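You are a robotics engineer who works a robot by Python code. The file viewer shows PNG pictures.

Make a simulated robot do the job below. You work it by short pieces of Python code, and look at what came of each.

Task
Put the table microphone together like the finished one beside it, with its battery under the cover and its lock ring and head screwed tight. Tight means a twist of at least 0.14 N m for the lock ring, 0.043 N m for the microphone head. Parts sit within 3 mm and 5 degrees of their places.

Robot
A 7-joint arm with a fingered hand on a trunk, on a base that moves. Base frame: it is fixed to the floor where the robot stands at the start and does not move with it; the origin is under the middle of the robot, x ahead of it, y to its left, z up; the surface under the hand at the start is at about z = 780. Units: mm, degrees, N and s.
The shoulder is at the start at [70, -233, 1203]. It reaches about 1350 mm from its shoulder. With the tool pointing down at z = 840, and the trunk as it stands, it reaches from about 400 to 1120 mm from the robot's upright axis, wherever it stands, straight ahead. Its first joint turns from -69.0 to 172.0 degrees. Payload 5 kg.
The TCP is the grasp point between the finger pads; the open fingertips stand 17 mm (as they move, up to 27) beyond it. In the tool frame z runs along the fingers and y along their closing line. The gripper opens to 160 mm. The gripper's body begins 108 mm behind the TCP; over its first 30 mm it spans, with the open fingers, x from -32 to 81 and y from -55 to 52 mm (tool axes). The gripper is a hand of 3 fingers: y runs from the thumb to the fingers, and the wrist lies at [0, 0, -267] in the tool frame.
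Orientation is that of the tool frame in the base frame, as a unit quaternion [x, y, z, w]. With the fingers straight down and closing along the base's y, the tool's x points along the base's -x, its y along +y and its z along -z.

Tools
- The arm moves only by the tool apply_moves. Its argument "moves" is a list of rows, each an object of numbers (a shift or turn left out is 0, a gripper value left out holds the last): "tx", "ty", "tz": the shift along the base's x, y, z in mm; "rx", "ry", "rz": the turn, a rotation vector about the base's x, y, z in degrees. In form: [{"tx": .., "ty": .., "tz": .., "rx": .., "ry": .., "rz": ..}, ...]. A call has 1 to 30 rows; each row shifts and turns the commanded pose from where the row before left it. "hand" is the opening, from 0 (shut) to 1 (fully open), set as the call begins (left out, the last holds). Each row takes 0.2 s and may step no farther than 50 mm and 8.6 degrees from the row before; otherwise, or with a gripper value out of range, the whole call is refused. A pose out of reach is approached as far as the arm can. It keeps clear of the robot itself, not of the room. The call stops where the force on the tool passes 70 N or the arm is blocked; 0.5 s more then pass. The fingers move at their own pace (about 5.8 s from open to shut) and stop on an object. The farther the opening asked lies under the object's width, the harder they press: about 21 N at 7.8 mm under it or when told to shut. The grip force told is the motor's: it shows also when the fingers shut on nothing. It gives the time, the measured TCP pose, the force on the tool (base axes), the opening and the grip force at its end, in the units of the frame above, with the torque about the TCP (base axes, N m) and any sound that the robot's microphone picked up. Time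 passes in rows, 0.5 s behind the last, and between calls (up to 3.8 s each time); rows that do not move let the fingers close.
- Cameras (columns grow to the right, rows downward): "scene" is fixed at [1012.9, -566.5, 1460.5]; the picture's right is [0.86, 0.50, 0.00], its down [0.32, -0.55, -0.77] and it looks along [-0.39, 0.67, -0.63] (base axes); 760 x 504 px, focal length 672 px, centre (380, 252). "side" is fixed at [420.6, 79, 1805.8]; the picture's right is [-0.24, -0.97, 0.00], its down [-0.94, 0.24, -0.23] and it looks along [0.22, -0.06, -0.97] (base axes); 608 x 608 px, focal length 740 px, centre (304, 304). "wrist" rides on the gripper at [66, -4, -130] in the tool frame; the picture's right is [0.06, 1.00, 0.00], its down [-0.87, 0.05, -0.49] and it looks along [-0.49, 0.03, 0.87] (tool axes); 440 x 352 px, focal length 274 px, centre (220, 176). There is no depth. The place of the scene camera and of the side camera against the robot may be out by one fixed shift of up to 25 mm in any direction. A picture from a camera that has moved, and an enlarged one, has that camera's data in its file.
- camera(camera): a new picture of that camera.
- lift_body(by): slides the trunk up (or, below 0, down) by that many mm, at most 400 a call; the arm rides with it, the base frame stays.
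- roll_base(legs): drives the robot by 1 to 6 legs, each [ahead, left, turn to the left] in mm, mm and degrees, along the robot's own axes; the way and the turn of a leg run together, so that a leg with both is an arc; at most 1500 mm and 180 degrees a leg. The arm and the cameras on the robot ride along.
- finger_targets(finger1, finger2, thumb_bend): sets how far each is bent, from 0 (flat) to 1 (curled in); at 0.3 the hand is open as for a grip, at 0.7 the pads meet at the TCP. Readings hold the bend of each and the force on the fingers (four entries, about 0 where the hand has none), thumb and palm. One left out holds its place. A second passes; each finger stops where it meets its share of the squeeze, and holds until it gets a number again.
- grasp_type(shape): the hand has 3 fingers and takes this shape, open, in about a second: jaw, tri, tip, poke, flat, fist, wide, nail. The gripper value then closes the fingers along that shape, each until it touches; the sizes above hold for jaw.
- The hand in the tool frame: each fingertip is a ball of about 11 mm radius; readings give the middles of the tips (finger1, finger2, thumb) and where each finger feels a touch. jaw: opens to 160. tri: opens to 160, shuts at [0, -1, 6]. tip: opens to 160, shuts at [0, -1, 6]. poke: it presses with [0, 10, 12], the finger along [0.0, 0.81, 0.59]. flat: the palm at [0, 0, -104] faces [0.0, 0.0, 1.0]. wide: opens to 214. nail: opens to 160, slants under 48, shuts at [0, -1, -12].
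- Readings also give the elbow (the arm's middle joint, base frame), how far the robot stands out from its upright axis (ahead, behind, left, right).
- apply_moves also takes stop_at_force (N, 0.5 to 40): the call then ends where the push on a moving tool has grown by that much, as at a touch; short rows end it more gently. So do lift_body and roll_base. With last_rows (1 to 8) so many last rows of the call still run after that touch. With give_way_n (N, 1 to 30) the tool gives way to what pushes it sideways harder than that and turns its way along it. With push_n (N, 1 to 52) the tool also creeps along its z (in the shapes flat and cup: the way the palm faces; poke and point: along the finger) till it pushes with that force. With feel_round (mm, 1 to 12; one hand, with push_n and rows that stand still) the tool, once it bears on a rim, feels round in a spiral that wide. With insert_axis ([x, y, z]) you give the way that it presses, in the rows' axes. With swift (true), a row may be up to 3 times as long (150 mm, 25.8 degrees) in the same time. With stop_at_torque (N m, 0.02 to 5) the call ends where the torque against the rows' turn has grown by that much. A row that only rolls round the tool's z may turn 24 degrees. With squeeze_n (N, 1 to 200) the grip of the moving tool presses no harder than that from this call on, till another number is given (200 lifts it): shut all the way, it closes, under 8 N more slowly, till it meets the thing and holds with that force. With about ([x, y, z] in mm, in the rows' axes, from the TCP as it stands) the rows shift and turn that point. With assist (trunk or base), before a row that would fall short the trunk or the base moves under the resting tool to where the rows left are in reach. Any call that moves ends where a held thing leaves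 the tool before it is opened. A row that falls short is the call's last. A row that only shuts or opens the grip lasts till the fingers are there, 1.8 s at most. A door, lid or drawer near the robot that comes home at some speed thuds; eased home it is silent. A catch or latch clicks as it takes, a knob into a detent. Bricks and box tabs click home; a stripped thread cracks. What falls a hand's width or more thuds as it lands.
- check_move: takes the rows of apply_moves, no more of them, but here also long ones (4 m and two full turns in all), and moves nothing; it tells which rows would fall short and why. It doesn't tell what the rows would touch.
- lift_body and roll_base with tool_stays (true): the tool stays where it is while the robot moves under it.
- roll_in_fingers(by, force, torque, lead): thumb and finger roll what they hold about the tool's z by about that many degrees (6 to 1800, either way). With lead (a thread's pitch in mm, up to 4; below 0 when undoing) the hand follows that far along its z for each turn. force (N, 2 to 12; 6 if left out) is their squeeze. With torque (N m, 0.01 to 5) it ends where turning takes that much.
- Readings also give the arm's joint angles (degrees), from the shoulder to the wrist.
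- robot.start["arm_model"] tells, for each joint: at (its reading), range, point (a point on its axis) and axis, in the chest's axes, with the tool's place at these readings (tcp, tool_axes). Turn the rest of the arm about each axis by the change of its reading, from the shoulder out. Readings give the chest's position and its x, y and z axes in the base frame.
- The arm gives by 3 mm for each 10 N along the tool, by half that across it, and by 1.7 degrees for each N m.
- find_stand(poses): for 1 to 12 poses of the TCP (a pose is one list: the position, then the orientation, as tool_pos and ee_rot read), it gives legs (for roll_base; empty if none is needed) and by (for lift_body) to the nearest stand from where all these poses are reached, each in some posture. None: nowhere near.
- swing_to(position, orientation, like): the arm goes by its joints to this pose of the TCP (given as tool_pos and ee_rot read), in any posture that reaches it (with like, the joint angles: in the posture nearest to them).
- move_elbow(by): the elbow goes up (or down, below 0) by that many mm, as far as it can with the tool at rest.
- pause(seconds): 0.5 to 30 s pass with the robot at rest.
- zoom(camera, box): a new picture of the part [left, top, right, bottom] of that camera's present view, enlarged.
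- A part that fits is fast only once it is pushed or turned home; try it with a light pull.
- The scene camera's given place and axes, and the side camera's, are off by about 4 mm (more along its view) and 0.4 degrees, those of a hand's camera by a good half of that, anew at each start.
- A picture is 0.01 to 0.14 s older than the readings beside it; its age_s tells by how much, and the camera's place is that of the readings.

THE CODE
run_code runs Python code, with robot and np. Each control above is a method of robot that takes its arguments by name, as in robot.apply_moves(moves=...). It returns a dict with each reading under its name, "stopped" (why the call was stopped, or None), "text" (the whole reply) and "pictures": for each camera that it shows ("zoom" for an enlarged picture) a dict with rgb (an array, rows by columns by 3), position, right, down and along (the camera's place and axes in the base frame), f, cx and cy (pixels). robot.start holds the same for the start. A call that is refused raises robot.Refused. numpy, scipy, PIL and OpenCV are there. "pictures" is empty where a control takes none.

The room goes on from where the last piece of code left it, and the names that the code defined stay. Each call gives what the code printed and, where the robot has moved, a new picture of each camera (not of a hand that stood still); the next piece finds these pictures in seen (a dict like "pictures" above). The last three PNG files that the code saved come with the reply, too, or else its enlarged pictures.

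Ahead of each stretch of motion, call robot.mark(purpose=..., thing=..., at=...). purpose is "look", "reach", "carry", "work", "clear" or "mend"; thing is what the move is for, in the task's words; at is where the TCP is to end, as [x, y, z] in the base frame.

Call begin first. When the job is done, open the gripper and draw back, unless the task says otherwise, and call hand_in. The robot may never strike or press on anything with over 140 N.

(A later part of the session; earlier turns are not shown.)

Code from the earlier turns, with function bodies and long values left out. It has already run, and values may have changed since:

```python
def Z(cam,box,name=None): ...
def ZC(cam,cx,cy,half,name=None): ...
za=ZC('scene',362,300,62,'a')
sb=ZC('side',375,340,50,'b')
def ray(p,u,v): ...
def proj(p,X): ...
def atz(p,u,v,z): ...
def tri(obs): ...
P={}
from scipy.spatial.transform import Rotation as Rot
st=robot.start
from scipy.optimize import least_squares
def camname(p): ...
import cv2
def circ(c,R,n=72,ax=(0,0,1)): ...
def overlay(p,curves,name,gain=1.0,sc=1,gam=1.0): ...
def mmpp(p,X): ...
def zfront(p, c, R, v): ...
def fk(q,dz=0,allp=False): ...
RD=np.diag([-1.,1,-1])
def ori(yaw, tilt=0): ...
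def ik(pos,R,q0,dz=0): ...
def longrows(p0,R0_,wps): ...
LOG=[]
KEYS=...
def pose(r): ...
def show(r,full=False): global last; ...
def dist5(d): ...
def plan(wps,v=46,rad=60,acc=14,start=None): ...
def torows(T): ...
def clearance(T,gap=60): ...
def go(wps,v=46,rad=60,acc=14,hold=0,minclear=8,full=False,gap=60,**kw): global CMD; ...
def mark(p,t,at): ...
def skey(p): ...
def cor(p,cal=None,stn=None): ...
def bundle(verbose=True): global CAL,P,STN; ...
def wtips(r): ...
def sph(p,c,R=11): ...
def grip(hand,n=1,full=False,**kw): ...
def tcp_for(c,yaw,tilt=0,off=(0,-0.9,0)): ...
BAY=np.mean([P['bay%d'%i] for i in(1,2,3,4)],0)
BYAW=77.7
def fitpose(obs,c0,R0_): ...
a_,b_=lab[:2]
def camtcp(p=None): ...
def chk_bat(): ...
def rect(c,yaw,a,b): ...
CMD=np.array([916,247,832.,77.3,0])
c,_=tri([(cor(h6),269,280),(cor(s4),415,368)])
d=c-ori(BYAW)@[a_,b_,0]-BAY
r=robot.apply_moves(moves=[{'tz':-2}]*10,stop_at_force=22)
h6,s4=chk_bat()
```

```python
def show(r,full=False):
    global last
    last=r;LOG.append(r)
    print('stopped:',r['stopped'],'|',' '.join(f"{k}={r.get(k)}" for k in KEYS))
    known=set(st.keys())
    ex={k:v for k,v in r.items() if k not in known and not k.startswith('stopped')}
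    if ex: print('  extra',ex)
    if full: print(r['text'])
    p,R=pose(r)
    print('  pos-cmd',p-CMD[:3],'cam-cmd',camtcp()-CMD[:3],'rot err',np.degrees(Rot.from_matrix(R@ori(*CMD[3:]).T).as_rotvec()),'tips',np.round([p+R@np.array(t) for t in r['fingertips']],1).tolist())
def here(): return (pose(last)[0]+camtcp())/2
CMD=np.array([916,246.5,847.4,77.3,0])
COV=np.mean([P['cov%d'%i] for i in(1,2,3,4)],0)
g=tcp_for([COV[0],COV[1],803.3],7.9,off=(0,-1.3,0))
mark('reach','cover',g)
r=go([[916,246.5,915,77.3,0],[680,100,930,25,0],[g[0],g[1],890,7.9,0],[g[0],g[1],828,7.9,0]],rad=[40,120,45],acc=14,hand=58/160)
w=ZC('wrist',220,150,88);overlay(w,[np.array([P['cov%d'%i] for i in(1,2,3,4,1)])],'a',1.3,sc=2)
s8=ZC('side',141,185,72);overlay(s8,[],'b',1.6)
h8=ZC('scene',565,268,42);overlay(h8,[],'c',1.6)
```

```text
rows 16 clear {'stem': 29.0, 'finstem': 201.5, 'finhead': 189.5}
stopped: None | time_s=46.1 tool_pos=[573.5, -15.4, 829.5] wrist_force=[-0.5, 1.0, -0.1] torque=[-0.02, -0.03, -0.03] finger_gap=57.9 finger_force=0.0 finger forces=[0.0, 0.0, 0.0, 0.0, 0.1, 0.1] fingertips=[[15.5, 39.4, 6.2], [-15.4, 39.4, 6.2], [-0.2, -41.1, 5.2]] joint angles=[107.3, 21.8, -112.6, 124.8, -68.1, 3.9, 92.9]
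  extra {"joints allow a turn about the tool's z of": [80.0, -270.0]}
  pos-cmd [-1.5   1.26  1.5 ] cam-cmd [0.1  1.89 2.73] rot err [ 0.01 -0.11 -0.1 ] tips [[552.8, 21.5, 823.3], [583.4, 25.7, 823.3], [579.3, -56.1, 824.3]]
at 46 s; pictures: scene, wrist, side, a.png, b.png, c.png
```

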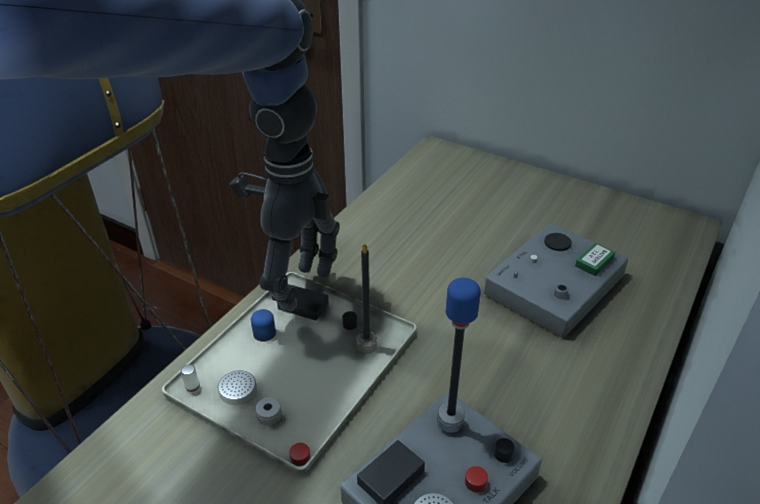

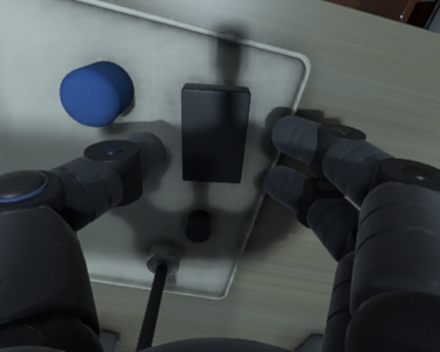

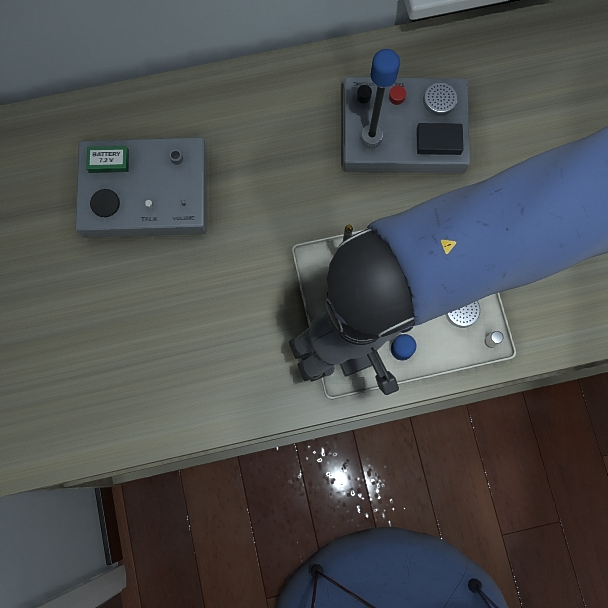

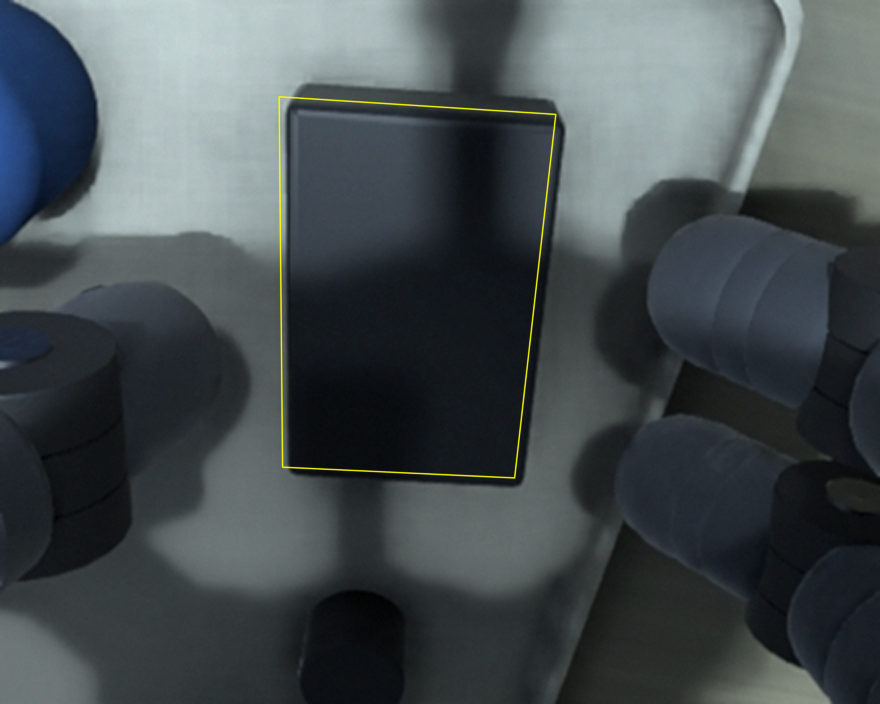

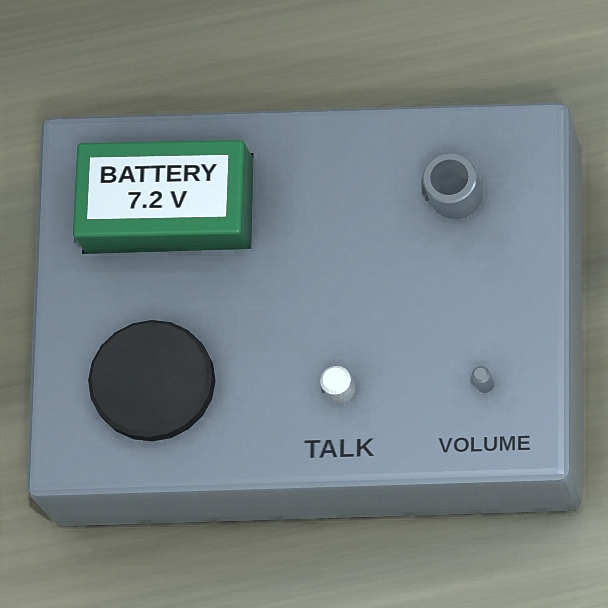

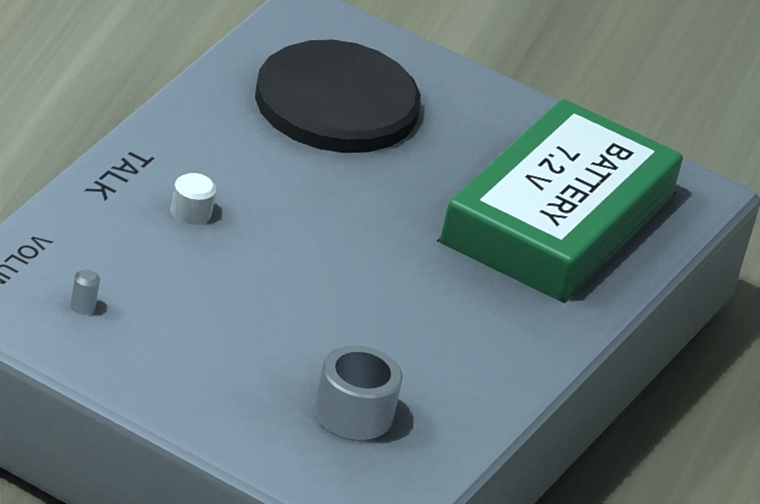

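```python
def T2(a,b): 
    X,e=tri([(cor(a[0]),*a[1:]),(cor(b[0]),*b[1:])]);return X
Lb=np.array([T2((h8,*a),(s8,*b)) for a,b in [((576,113),(87,219)),((655,151),(90,157)),((561,239),(228,155)),((480,199),(226,217))]])
print(Lb,Lb.mean(0),[round(np.degrees(np.arctan2(*(Lb[(i+1)%4]-Lb[i])[1::-1])),1) for i in range(4)])
B={'bat':Lb.mean(0),'socket':T2((h8,363,369),(s8,449.5,177)),'talk':T2((h8,195,184),(s8,336.5,380)),'vol':T2((h8,87,275),(s8,481,375)),'spk':T2((h8,338,89),(s8,151,378.5))}
for k in B: print(k,B[k],B[k]-P.get(k,BAY))
CMD[:3]+=[-0.9,0.8,1.9]
g=tcp_for([COV[0],COV[1],803.6],7.9,off=(0,-0.7,0))
r=go([g],v=8,acc=5,hand=47/160)
r=grip(0,squeeze_n=15)
w=ZC('wrist',220,150,70);overlay(w,[np.array([P['cov%d'%i] for i in(1,2,3,4,1)])],'a',1.5,sc=2)
h=ZC('scene',303,298,32);overlay(h,[np.array([P['cov%d'%i] for i in(1,2,3,4,1)])],'b',1.5)
```

```text
[[910.76 271.46 831.75]
 [932.02 266.36 831.88]
 [921.55 221.74 831.84]
 [900.15 226.68 831.79]] [916.12 246.56 831.81] [np.float64(-13.5), np.float64(-103.2), np.float64(167.0), np.float64(76.7)]
bat [916.12 246.56 831.81] [-0.45 -0.26 13.12]
socket [895.43 151.89 832.82] [-0.36 -0.5   0.15]
talk [837.01 203.07 827.35] [-0.43 -0.6   0.13]
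vol [826.78 156.64 828.19] [-0.36 -0.49  0.47]
spk [854.15 262.77 823.12] [-0.53 -0.34  0.16]
rows 5 clear {'stem': 72.4, 'finstem': 227.0, 'finhead': 214.6}
stopped: None | time_s=47.6 tool_pos=[573.9, -17.0, 803.0] wrist_force=[-0.4, -0.7, 2.4] torque=[0.11, -0.04, -0.03] finger_gap=47.2 finger_force=0.0 finger forces=[0.0, 2.8, 0.1, 0.1, 0.0, 0.0] fingertips=[[15.0, 33.9, 5.9], [-14.8, 31.7, 5.7], [0.6, -35.6, 5.0]] joint angles=[105.0, 21.7, -113.7, 124.2, -67.4, 1.2, 92.2]
  extra {'touch': [None, [-15.9, 40.0, 11.1], None], "joints allow a turn about the tool's z of": [80.0, -270.0]}
  pos-cmd [-1.19  0.25 -0.6 ] cam-cmd [-1.67  0.81 -1.17] rot err [ 0.25 -0.33 -0.22] tips [[554.5, 14.6, 797.1], [584.4, 16.4, 797.5], [578.1, -52.3, 797.9]]
stopped: None | time_s=48.7 tool_pos=[573.8, -16.8, 802.6] wrist_force=[-0.3, 0.5, 0.3] torque=[-0.02, 0.02, -0.01] finger_gap=37.7 finger_force=15.1 finger forces=[6.1, 7.1, 0.0, 0.1, 13.0, 0.1] fingertips=[[15.4, 29.1, 5.6], [-15.0, 28.6, 5.6], [0.4, -29.8, 3.9]] joint angles=[105.0, 21.6, -113.7, 124.1, -67.5, 1.3, 92.2]
  extra {'mean force': [0.01, -0.3, 1.54], 'touch': [[14.5, 21.2, 5.6], [-14.8, 20.8, 5.8], [-0.1, -21.3, 3.8]], "joints allow a turn about the tool's z of": [80.0, -270.0]}
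  pos-cmd [-1.29  0.45 -1.  ] cam-cmd [-1.34  0.56 -1.32] rot err [ 0.13 -0.22 -0.1 ] tips [[554.6, 10.0, 797.0], [584.8, 13.6, 797.1], [577.5, -46.4, 798.6]]
at 49 s; pictures: scene, wrist, side, a.png, b.png
```

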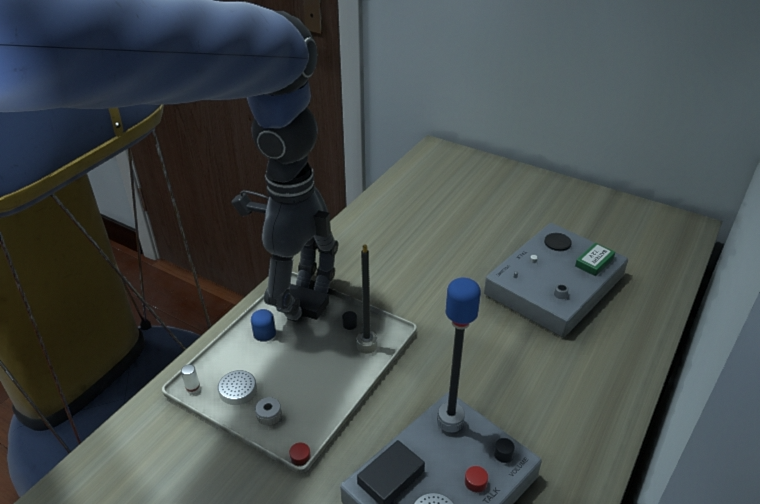

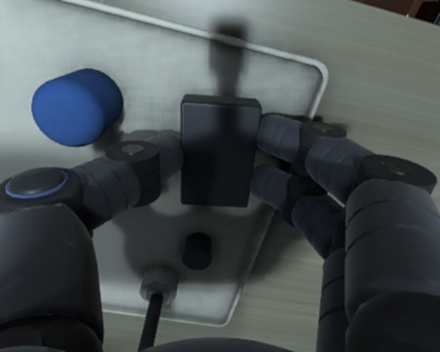

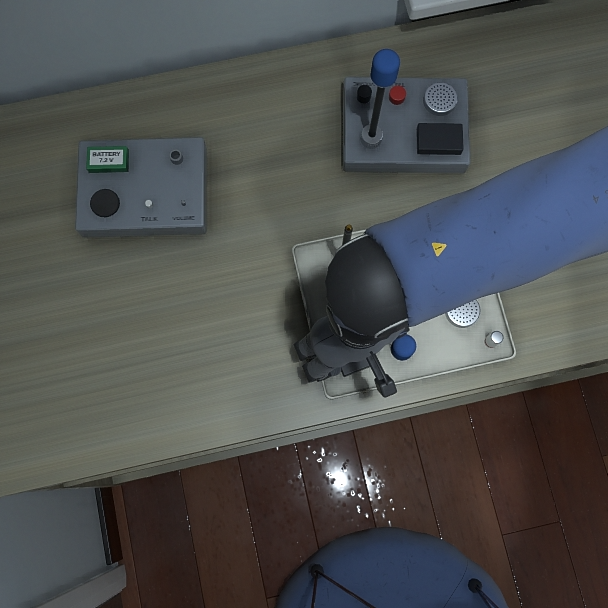

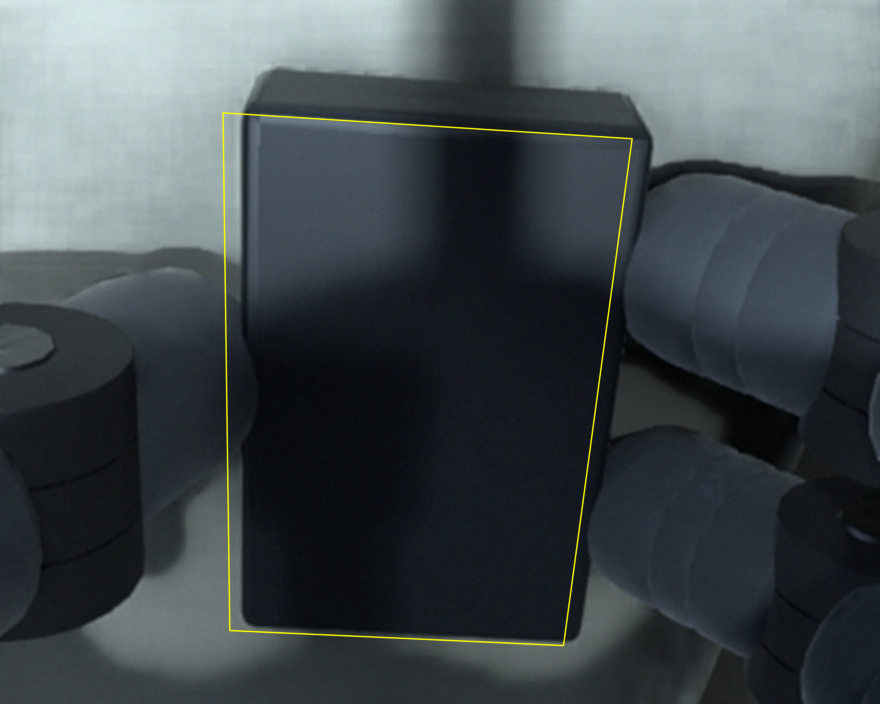

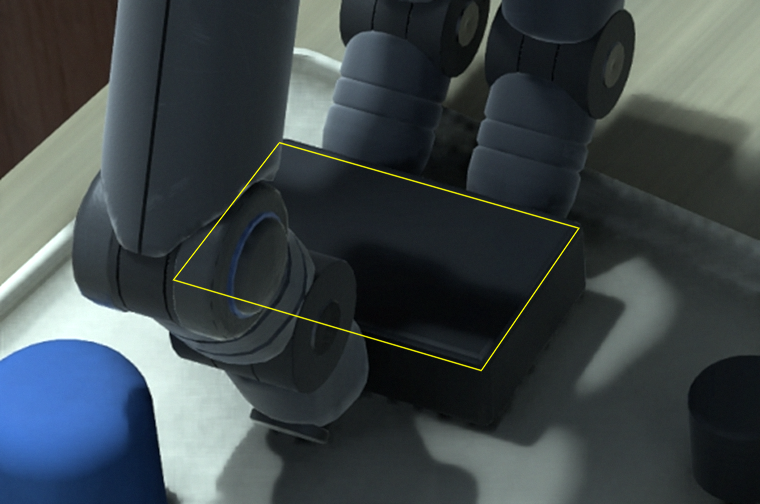

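```python
BYAW=76.8
h=tcp_for([B['bat'][0],B['bat'][1],856.5],BYAW,off=(-1.3,-0.2,0))
mark('carry','cover',[h[0],h[1],838])
r=go([[CMD[0],CMD[1],885,7.9,0],[680,100,925,25,0],[h[0],h[1],915,BYAW,0],h],rad=[40,120,40],acc=14,gap=40)
w=ZC('wrist',220,145,70);overlay(w,[],'a',1.8,sc=2,gam=0.8)
h6=ZC('scene',596,250,32);overlay(h6,[],'b',1.8,gam=0.8)
s4=ZC('side',108,155,40);overlay(s4,[],'c',1.8,gam=0.8)
```

```text
rows 16 clear {'stem': 28.9, 'finstem': 201.5, 'finhead': 189.5}
stopped: None | time_s=53.1 tool_pos=[913.4, 244.0, 855.7] wrist_force=[-0.2, 0.0, -0.2] torque=[0.01, 0.0, 0.01] finger_gap=37.7 finger_force=15.5 finger forces=[6.7, 7.2, 0.1, 0.1, 13.8, 0.0] fingertips=[[15.4, 29.1, 5.6], [-15.0, 28.6, 5.6], [0.4, -29.8, 3.9]] joint angles=[104.4, -15.8, -126.0, 49.2, -66.5, 35.6, -8.3]
  extra {'touch': [[14.9, 20.6, 5.6], [-14.9, 20.9, 5.2], [0.0, -21.6, 4.9]], "joints allow a turn about the tool's z of": [190.0, -180.0]}
  pos-cmd [-2.23 -1.34 -0.8 ] cam-cmd [-0.89 -1.63 -1.4 ] rot err [ 0.28 -0.36 -0.04] tips [[881.6, 235.7, 849.9], [889.0, 265.2, 850.1], [942.3, 236.8, 851.9]]
at 53 s; pictures: scene, wrist, side, a.png, b.png, c.png
```

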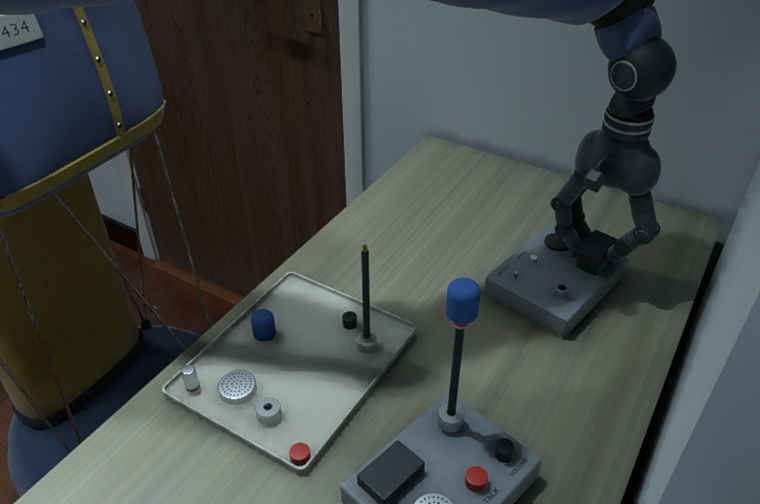

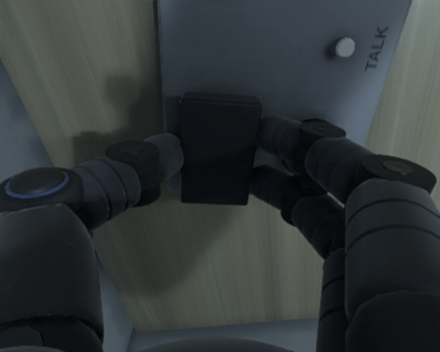

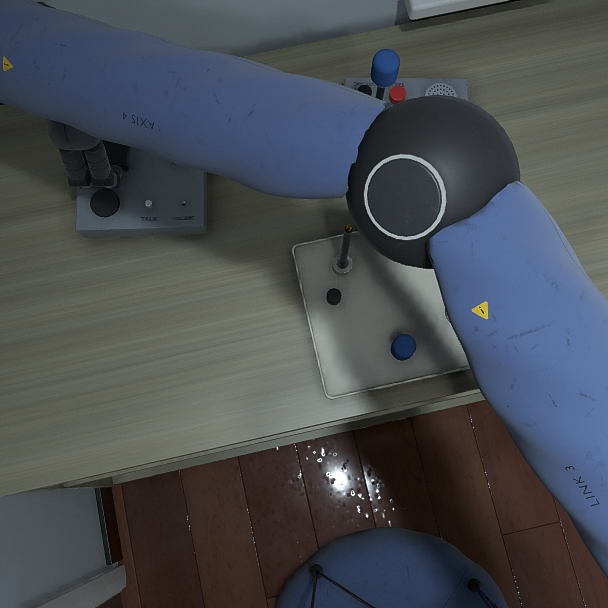

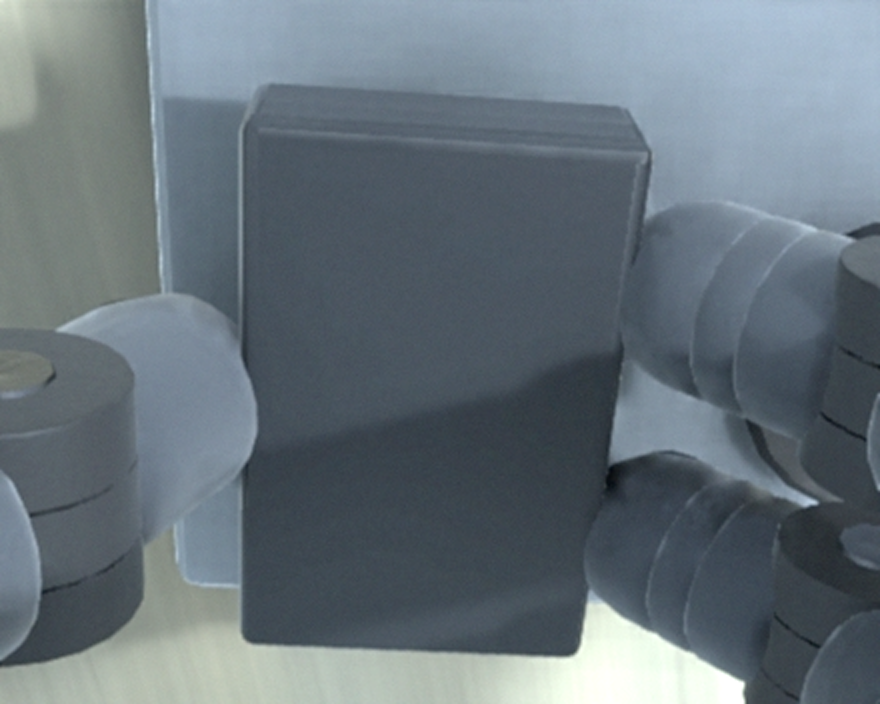

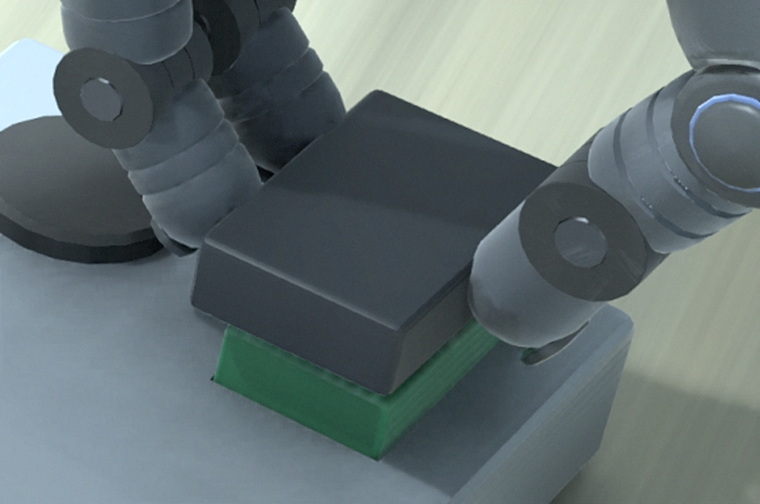

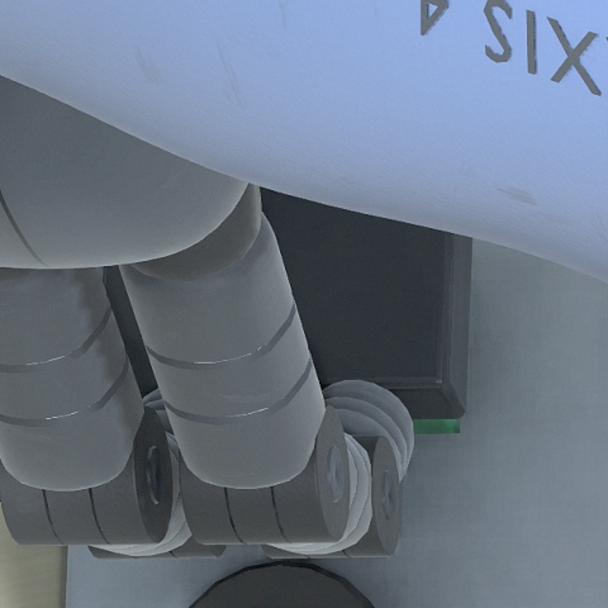

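```python
from scipy.ndimage import map_coordinates,gaussian_filter
def rbox(a,b,h,r=1.2):
    u=np.random.default_rng(0).normal(size=(150,3));u/=np.linalg.norm(u,axis=1)[:,None]
    return np.concatenate([np.array([sx*(a-r),sy*(b-r),z])+r*u for sx in(1,-1) for sy in(1,-1) for z in(-r,-h+r)])
def rcyl(R,h,rt=1.0,rb=0.3):
    L=[circ([0,0,-rt+rt*np.sin(t)],R-rt+rt*np.cos(t),90) for t in np.linspace(0,np.pi/2,7)]
    L+=[circ([0,0,-h+rb-rb*np.sin(t)],R-rb+rb*np.cos(t),90) for t in np.linspace(0,np.pi/2,3)]
    return np.concatenate(L)
def xf(M,x): return x[:3]+Rot.from_rotvec(np.radians(x[3:6])).apply(M)
def hull(q,X):
    uv=proj(q,X);idx=cv2.convexHull(uv.astype(np.float32),returnPoints=False)[:,0];return uv,idx
def silfit(model,x0,views,free=(0,1,2,3,4),ranges=(2.0,1.2,0.7,0.5),prior=None,draw=True,gain=1.7,masks=None,extra=None):
    x=np.array(x0,float);free=list(free)
    mod=model if callable(model) else (lambda x:model)
    ims=[gaussian_filter(np.sqrt(p['rgb'].astype(float)),(0.8,0.8,0)) for p in views];qs=[cor(p) for p in views]
    for rg in ranges:
        data=[]
        for j,(im,q,p) in enumerate(zip(ims,qs,views)):
            uv,idx=hull(q,xf(mod(x),x));H=uv[np.r_[idx,idx[0]]];s=np.r_[0,np.cumsum(np.linalg.norm(np.diff(H,axis=0),axis=1))]
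            k=mmpp(p,x[:3]);ss=np.arange(0,s[-1],0.8/k);f=lambda t:np.stack([np.interp(t%s[-1],s,H[:,i]) for i in(0,1)],1)
            C=f(ss);t=f(ss+2)-f(ss-2);n=np.stack([t[:,1],-t[:,0]],1);n/=np.linalg.norm(n,axis=1)[:,None];n*=np.sign(((C-C.mean(0))*n).sum(1))[:,None]
            o=np.arange(-rg/k-1,rg/k+1.01,0.25);S=C[:,None]+o[None,:,None]*n[:,None]
            V=np.stack([map_coordinates(im[...,c],[S[...,1]-.5,S[...,0]-.5],order=1,mode='nearest') for c in range(3)],-1)
            G=np.linalg.norm(V[:,8:]-V[:,:-8],axis=-1);b=G.argmax(1);gm=G.max(1)
            ok=(gm>0.22)&(b>0)&(b<G.shape[1]-1)
            E=C+o[b+4][:,None]*n
            if masks and masks[j]: ok&=masks[j](E[:,0],E[:,1])
            data.append((q,E[ok],n[ok],k))
        def res(y):
            xx=x.copy();xx[free]=y;X=xf(mod(xx),xx);r=[]
            for q,E,n,k in data: r.append(((proj(q,X)@n.T).max(0)-(E*n).sum(1))*k if len(E) else [])
            if prior is not None: r.append(((xx-np.array(x0))/np.array(prior))[free]*0.15)
            return np.concatenate(r)
        s_=least_squares(res,x[free],loss='cauchy',f_scale=max(0.12,rg/6));x[free]=s_.x
    print('fit',x,'n',[len(d[1]) for d in data],'med',np.median(np.abs(s_.fun)).round(3))
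    if draw:
        for p,q,nm in zip(views,qs,'abc'):
            X=xf(mod(x),x);uv,idx=hull(q,X);overlay(p,[X[np.r_[idx,idx[0]]]]+(extra or []),nm,gain,sc=2 if camname(p)=='wrist' else 1,gam=0.85)
    return x
RZ=lambda M,a:Rot.from_euler('z',a,degrees=True).apply(M)
xc=silfit(lambda x:RZ(rbox(*x[6:9]),7.9),np.r_[COV,0,0,0,31,20,15.5],[za,sb],free=(0,1,2,5,6,7,8),draw=False)
x=silfit(RZ(rbox(*xc[6:9]),BYAW),np.r_[B['bat'][:2]+[-1.5,-1.5],853.5,0,0,0],[h6,s4],free=range(6),prior=[5,5,5,1,1,1])
print('bottom off',xf(np.array([[0,0,-xc[8]]]),x)[0]-B['bat'])
```

```text
fit [575.05 -17.76 799.93   0.     0.     2.8   31.28  20.52  15.52] n [137, 152] med 0.186
fit [913.61 243.77 853.13   1.02   0.66  -0.23] n [149, 98] med 0.117
bottom off [-2.69 -2.52  5.8 ]
at 53 s; pictures: a.png, b.png
```

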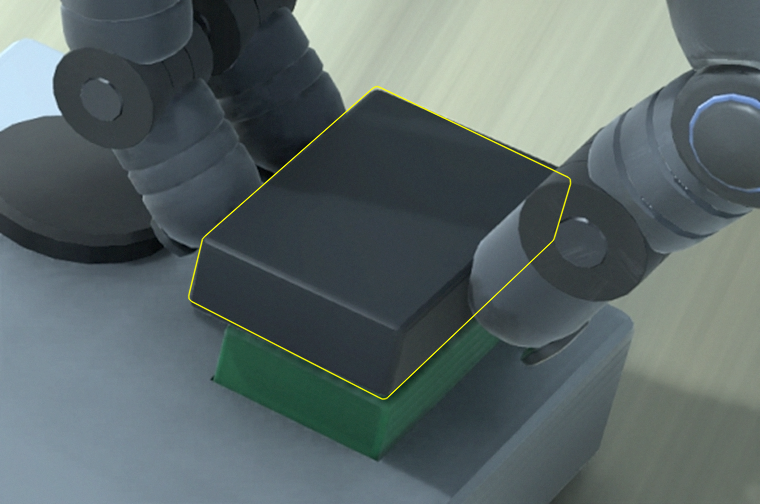

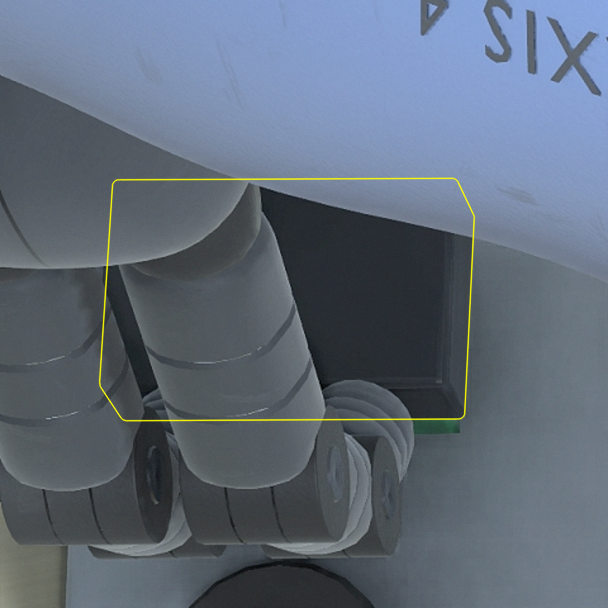

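```python
def silfit(model,x0,views,free=(0,1,2,3,4),ranges=(2.0,1.2,0.7,0.5),prior=None,draw=True,gain=1.7,masks=None,extra=None):
    x=np.array(x0,float);free=list(free)
    mod=model if callable(model) else (lambda x:model)
    ims=[gaussian_filter(np.sqrt(p['rgb'].astype(float)),(0.8,0.8,0)) for p in views];qs=[cor(p) for p in views]
    for rg in ranges:
        data=[]
        for j,(im,q,p) in enumerate(zip(ims,qs,views)):
            uv,idx=hull(q,xf(mod(x),x));idx=np.r_[idx,idx[0]];H=uv[idx];s=np.r_[0,np.cumsum(np.linalg.norm(np.diff(H,axis=0),axis=1)+1e-9)]
            k=mmpp(p,x[:3]);ss=np.arange(0,s[-1],0.7/k);f=lambda t:np.stack([np.interp(t%s[-1],s,H[:,i]) for i in(0,1)],1)
            i0=np.clip(np.searchsorted(s,ss,side='right')-1,0,len(s)-2);wt=(ss-s[i0])/(s[i0+1]-s[i0])
            C=f(ss);t=f(ss+2)-f(ss-2);n=np.stack([t[:,1],-t[:,0]],1);n/=np.linalg.norm(n,axis=1)[:,None];n*=np.sign(((C-C.mean(0))*n).sum(1))[:,None]
            o=np.arange(-rg/k-1,rg/k+1.01,0.25);S=C[:,None]+o[None,:,None]*n[:,None]
            V=np.stack([map_coordinates(im[...,c],[S[...,1]-.5,S[...,0]-.5],order=1,mode='nearest') for c in range(3)],-1)
            G=np.linalg.norm(V[:,8:]-V[:,:-8],axis=-1);b=G.argmax(1);gm=G.max(1)
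            ok=(gm>0.22)&(b>0)&(b<G.shape[1]-1)
            E=C+o[b+4][:,None]*n
            ok&=(E[:,0]>2)&(E[:,1]>2)&(E[:,0]<im.shape[1]-2)&(E[:,1]<im.shape[0]-2)
            if masks and masks[j]: ok&=masks[j](E[:,0],E[:,1])
            data.append((q,E[ok],n[ok],k,idx[i0][ok],idx[i0+1][ok],wt[ok][:,None]))
        def res(y):
            xx=x.copy();xx[free]=y;X=xf(mod(xx),xx);r=[]
            for q,E,n,k,ia,ib,w_ in data: r.append(((proj(q,X[ia]*(1-w_)+X[ib]*w_)-E)*n).sum(1)*k)
            if prior is not None: r.append(((xx-np.array(x0))/np.array(prior))[free]*0.15)
            return np.concatenate(r)
        s_=least_squares(res,x[free],loss='cauchy',f_scale=max(0.12,rg/6));x[free]=s_.x
    print('fit',x,'n',[len(d[1]) for d in data],'med',np.median(np.abs(s_.fun)).round(3))
    if draw:
        for p,q,nm in zip(views,qs,'abc'):
            X=xf(mod(x),x);uv,idx=hull(q,X);overlay(p,[X[np.r_[idx,idx[0]]]]+(extra or []),nm,gain,sc=2 if camname(p)=='wrist' else 1,gam=0.85)
    return x
xc=silfit(lambda x:RZ(rbox(*x[6:9]),7.9),np.r_[COV,0,0,0,31,20,15.5],[za,sb],free=(0,1,2,5,6,7,8),draw=False)
x=silfit(RZ(rbox(*xc[6:9]),BYAW),np.r_[B['bat'][:2]+[-2,-2],853.5,0,0,0],[h6,s4],free=range(6),prior=[5,5,5,1,1,1])
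print('bottom off',xf(np.array([[0,0,-xc[8]]]),x)[0]-B['bat'])
```

```text
fit [575.07 -17.69 799.67   0.     0.     0.04  31.67  21.09  14.82] n [248, 298] med 0.056
fit [913.97 243.97 852.69   0.98  -1.84  -0.21] n [205, 97] med 0.065
bottom off [-1.67 -2.34  6.06]
at 53 s; pictures: a.png, b.png
```

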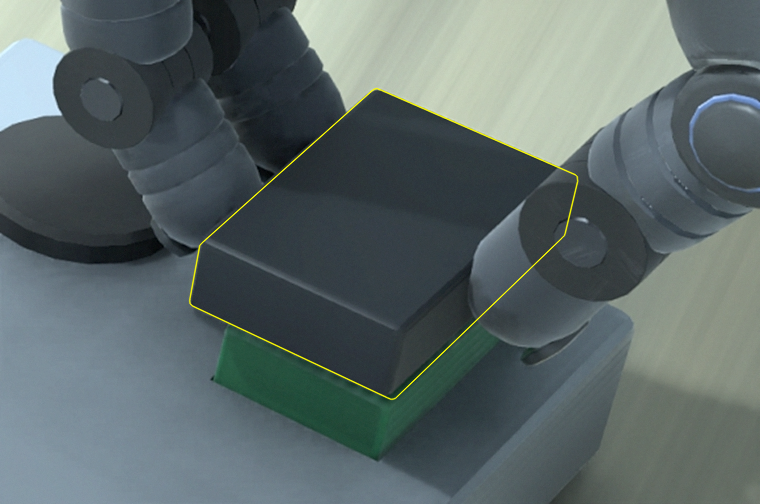

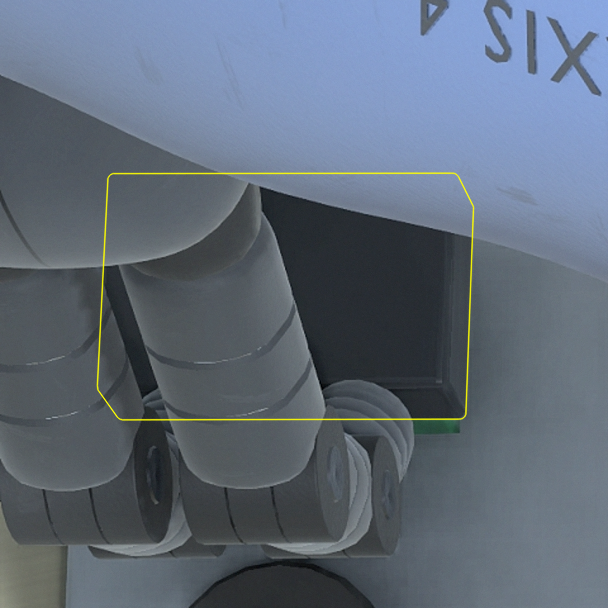

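```python
xw=silfit(lambda x:RZ(rbox(*x[6:9]),BYAW),np.r_[915,244,853,0,0,0,31.3,20.3,15.5],[w],free=range(9),prior=[5,5,5,2,2,2,.1,1,1],ranges=(3,2,1,.5),draw=False)
x=silfit(RZ(rbox(*xw[6:9]),BYAW),np.r_[B['bat'][:2]+[-2.4,-2.4],853.5,xw[3:6]],[h6,s4],free=range(3),ranges=(1,.7,.5,.4))
print('bottom off',xf(np.array([[0,0,-xw[8]]]),x)[0]-B['bat'])
```

```text
fit [914.07 243.86 852.78  -0.29  -1.7   -0.57  31.3   20.35  17.58] n [251] med 0.038
fit [913.18 244.4  853.49  -0.29  -1.7   -0.57] n [166, 98] med 0.08
bottom off [-2.42 -2.25  4.1 ]
at 53 s; pictures: a.png, b.png
```

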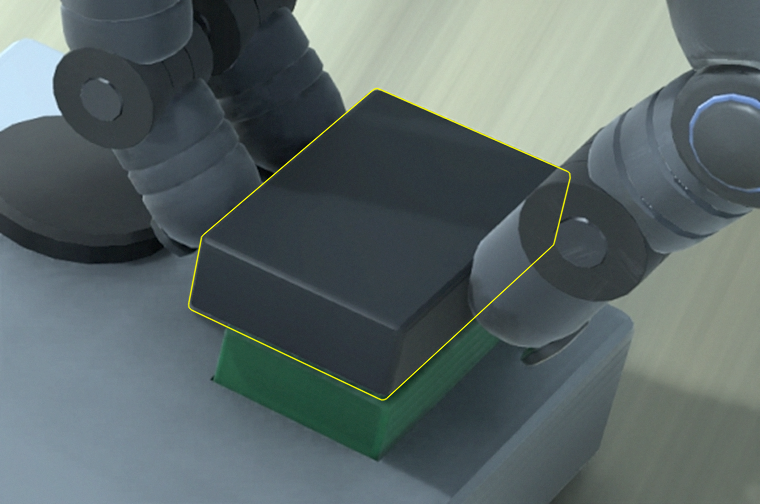

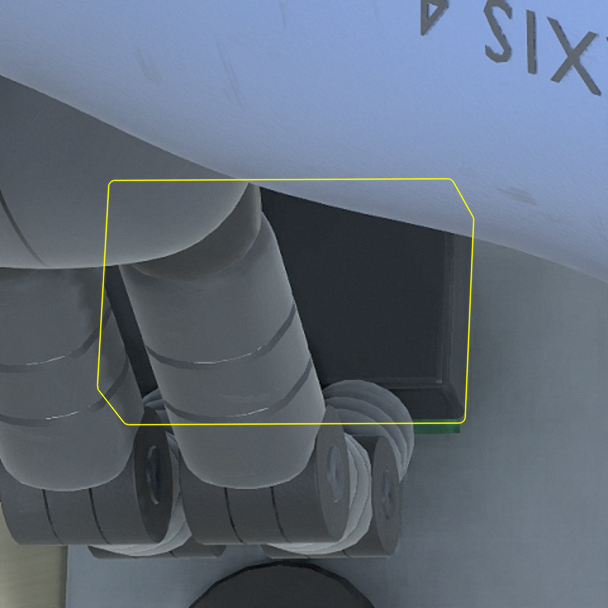

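```python
def ori(yaw,tilt=0,roll=0):
    return (Rot.from_euler('z',yaw,degrees=True)*Rot.from_euler('x',roll,degrees=True)*Rot.from_euler('y',-tilt,degrees=True)).as_matrix()@RD
def pad(w): return np.r_[np.array(w,float),np.zeros(6-len(w))]
def plan(wps,v=46,rad=60,acc=14,start=None):
    W=[pad(CMD if start is None else start)]+[pad(w) for w in wps]
    pts=[W[0]]
    for i in range(1,len(W)-1):
        a,b,c=W[i-1],W[i],W[i+1]
        la,lc=dist5(a-b),dist5(c-b)
        rr=rad[i-1] if hasattr(rad,'__len__') else rad
        pa=b+(a-b)*min(rr/la,0.5);pc=b+(c-b)*min(rr/lc,0.5)
        for t in np.linspace(0,1,21): pts.append((1-t)**2*pa+2*t*(1-t)*b+t*t*pc)
    pts.append(W[-1]);pts=np.array(pts)
    s=np.r_[0,np.cumsum(dist5(np.diff(pts,axis=0))+1e-9)];L=s[-1]
    n=1
    while True:
        k=np.arange(n);vv=np.minimum(v,np.minimum(acc*(k+0.7),acc*(n-k-0.5)))
        if vv.sum()>=L: break
        n+=1
    ss=np.r_[0,np.cumsum(vv)*L/vv.sum()]
    return np.stack([np.interp(ss,s,pts[:,j]) for j in range(6)],1)
CMD=pad(CMD)
t=CMD+[2.5,2.2,0,0.4,0,1.6]
mark('work','cover',[t[0],t[1],837])
r=go([np.r_[t[:2],854,t[3:]],np.r_[t[:2],832,t[3:]]],v=2,acc=2,rad=1,stop_at_force=14)
h6=ZC('scene',596,255,32);overlay(h6,[],'a',1.8,gam=0.8)
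s4=ZC('side',108,155,40);overlay(s4,[],'b',1.8,gam=0.8)
```

```text
rows 17 clear {'stem': 272.8, 'finstem': 282.5, 'finhead': 270.5}
stopped: stopped in row 17: the force on the tool changed by as much as was asked; the commanded pose now lies on the row's line, as far along as the tool got | time_s=57.3 tool_pos=[917.3, 247.3, 836.8] wrist_force=[-0.7, -2.2, 3.4] torque=[0.0, -0.08, -0.01] finger_gap=37.3 finger_force=14.8 finger forces=[7.0, 7.0, 0.0, 0.0, 18.6, 0.0] fingertips=[[15.4, 29.1, 5.6], [-15.0, 28.6, 5.6], [-0.2, -29.8, 4.7]] joint angles=[102.6, -17.2, -127.5, 46.0, -66.3, 37.4, -10.3]
  extra {'touch': [[15.2, 21.4, 5.8], [-15.1, 19.8, 5.5], [1.7, -24.3, 7.7]], "joints allow a turn about the tool's z of": [190.0, -180.0], 'heard': 'snap'}
  pos-cmd [-0.83 -0.24  4.8 ] cam-cmd [-1.5  -0.92  4.54] rot err [ 0.06 -0.79  0.21] tips [[885.5, 238.7, 831.6], [892.6, 268.2, 831.7], [946.4, 241.0, 831.7]]
at 57 s; pictures: scene, wrist, side, a.png, b.png
```

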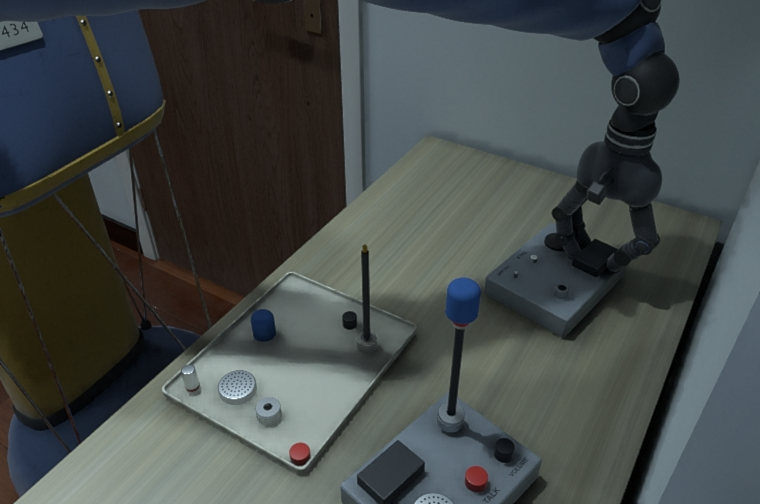

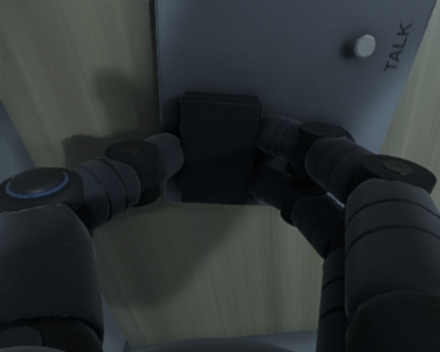

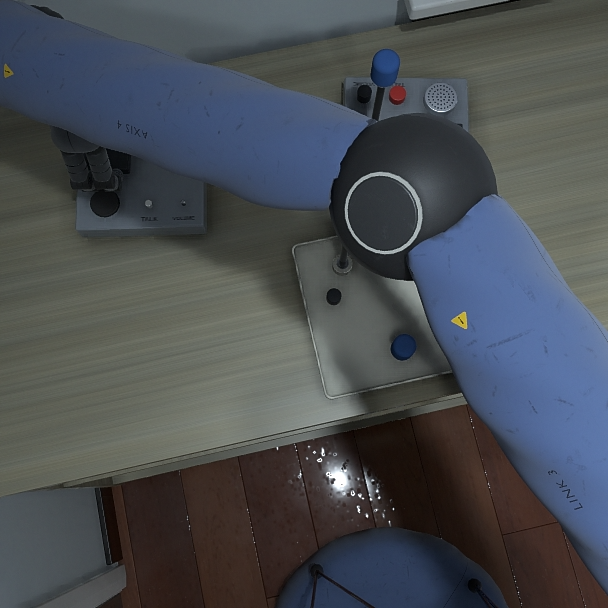

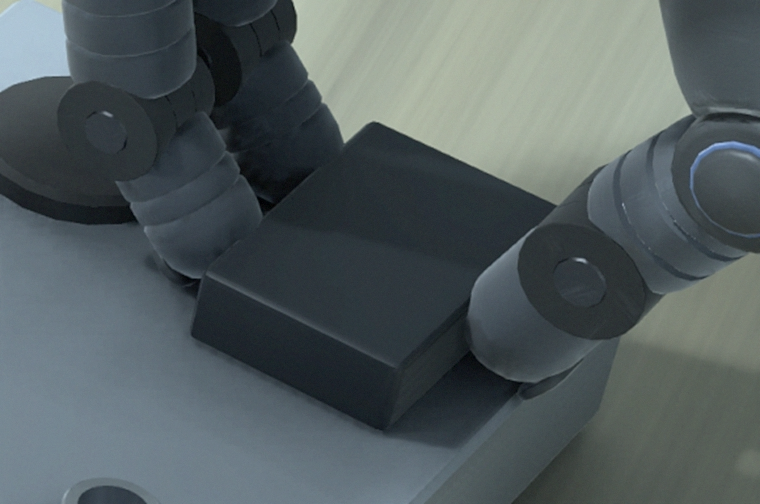

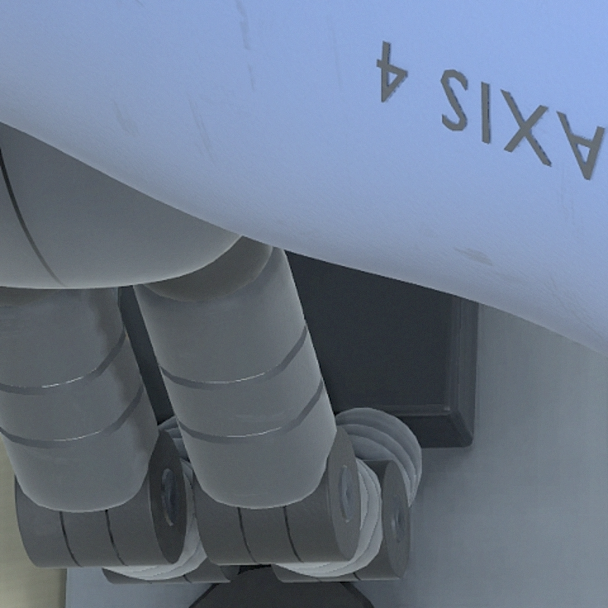

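```python
x=silfit(RZ(rbox(31.3,20.35,15.5),BYAW),np.r_[B['bat'][:2],834.5,0,0,0],[h6,s4],free=range(5),ranges=(1,.7,.5,.4),prior=[3,3,3,1,1,1],draw=False)
CMD[:3]=here()-[0,0,1];CMD[5]=0.9
r=robot.apply_moves(moves=[{'tz':1.1},{'tz':1.1},{'tz':0},{'tz':0},{'tz':0}]);CMD[2]+=2.2;show(r)
h6=ZC('scene',596,255,32);s4=ZC('side',108,155,40)
x=silfit(RZ(rbox(31.3,20.35,15.5),BYAW),np.r_[B['bat'][:2],834.5,0,0,0],[h6,s4],free=range(5),ranges=(1,.7,.5,.4),prior=[3,3,3,1,1,1])
```

```text
fit [916.09 246.04 835.11   1.11  -0.45   0.  ] n [189, 83] med 0.064
stopped: None | time_s=58.3 tool_pos=[917.0, 247.1, 837.3] wrist_force=[1.4, 0.2, -2.1] torque=[-0.06, -0.16, -0.01] finger_gap=37.1 finger_force=15.3 finger forces=[6.4, 6.3, 0.0, 0.1, 17.7, 0.0] fingertips=[[15.4, 29.1, 5.6], [-14.7, 27.9, 6.4], [-0.2, -29.8, 4.7]] joint angles=[102.6, -17.1, -127.5, 45.8, -66.5, 38.0, -10.6]
  extra {'mean force': [0.59, 0.77, -1.74], 'touch': [[15.8, 19.7, 6.2], [-15.5, 19.7, 5.1], [0.6, -23.5, 8.7]], "joints allow a turn about the tool's z of": [190.0, -180.0]}
  pos-cmd [ 0.03  0.14 -0.57] cam-cmd [-0.29 -0.05  0.35] rot err [0.43 0.36 0.21] tips [[885.1, 238.5, 832.3], [892.8, 267.6, 831.6], [946.0, 240.9, 831.9]]
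fit [916.13 246.03 835.13   1.12  -0.44   0.  ] n [192, 86] med 0.049
at 58 s; pictures: scene, wrist, side, a.png, b.png
```

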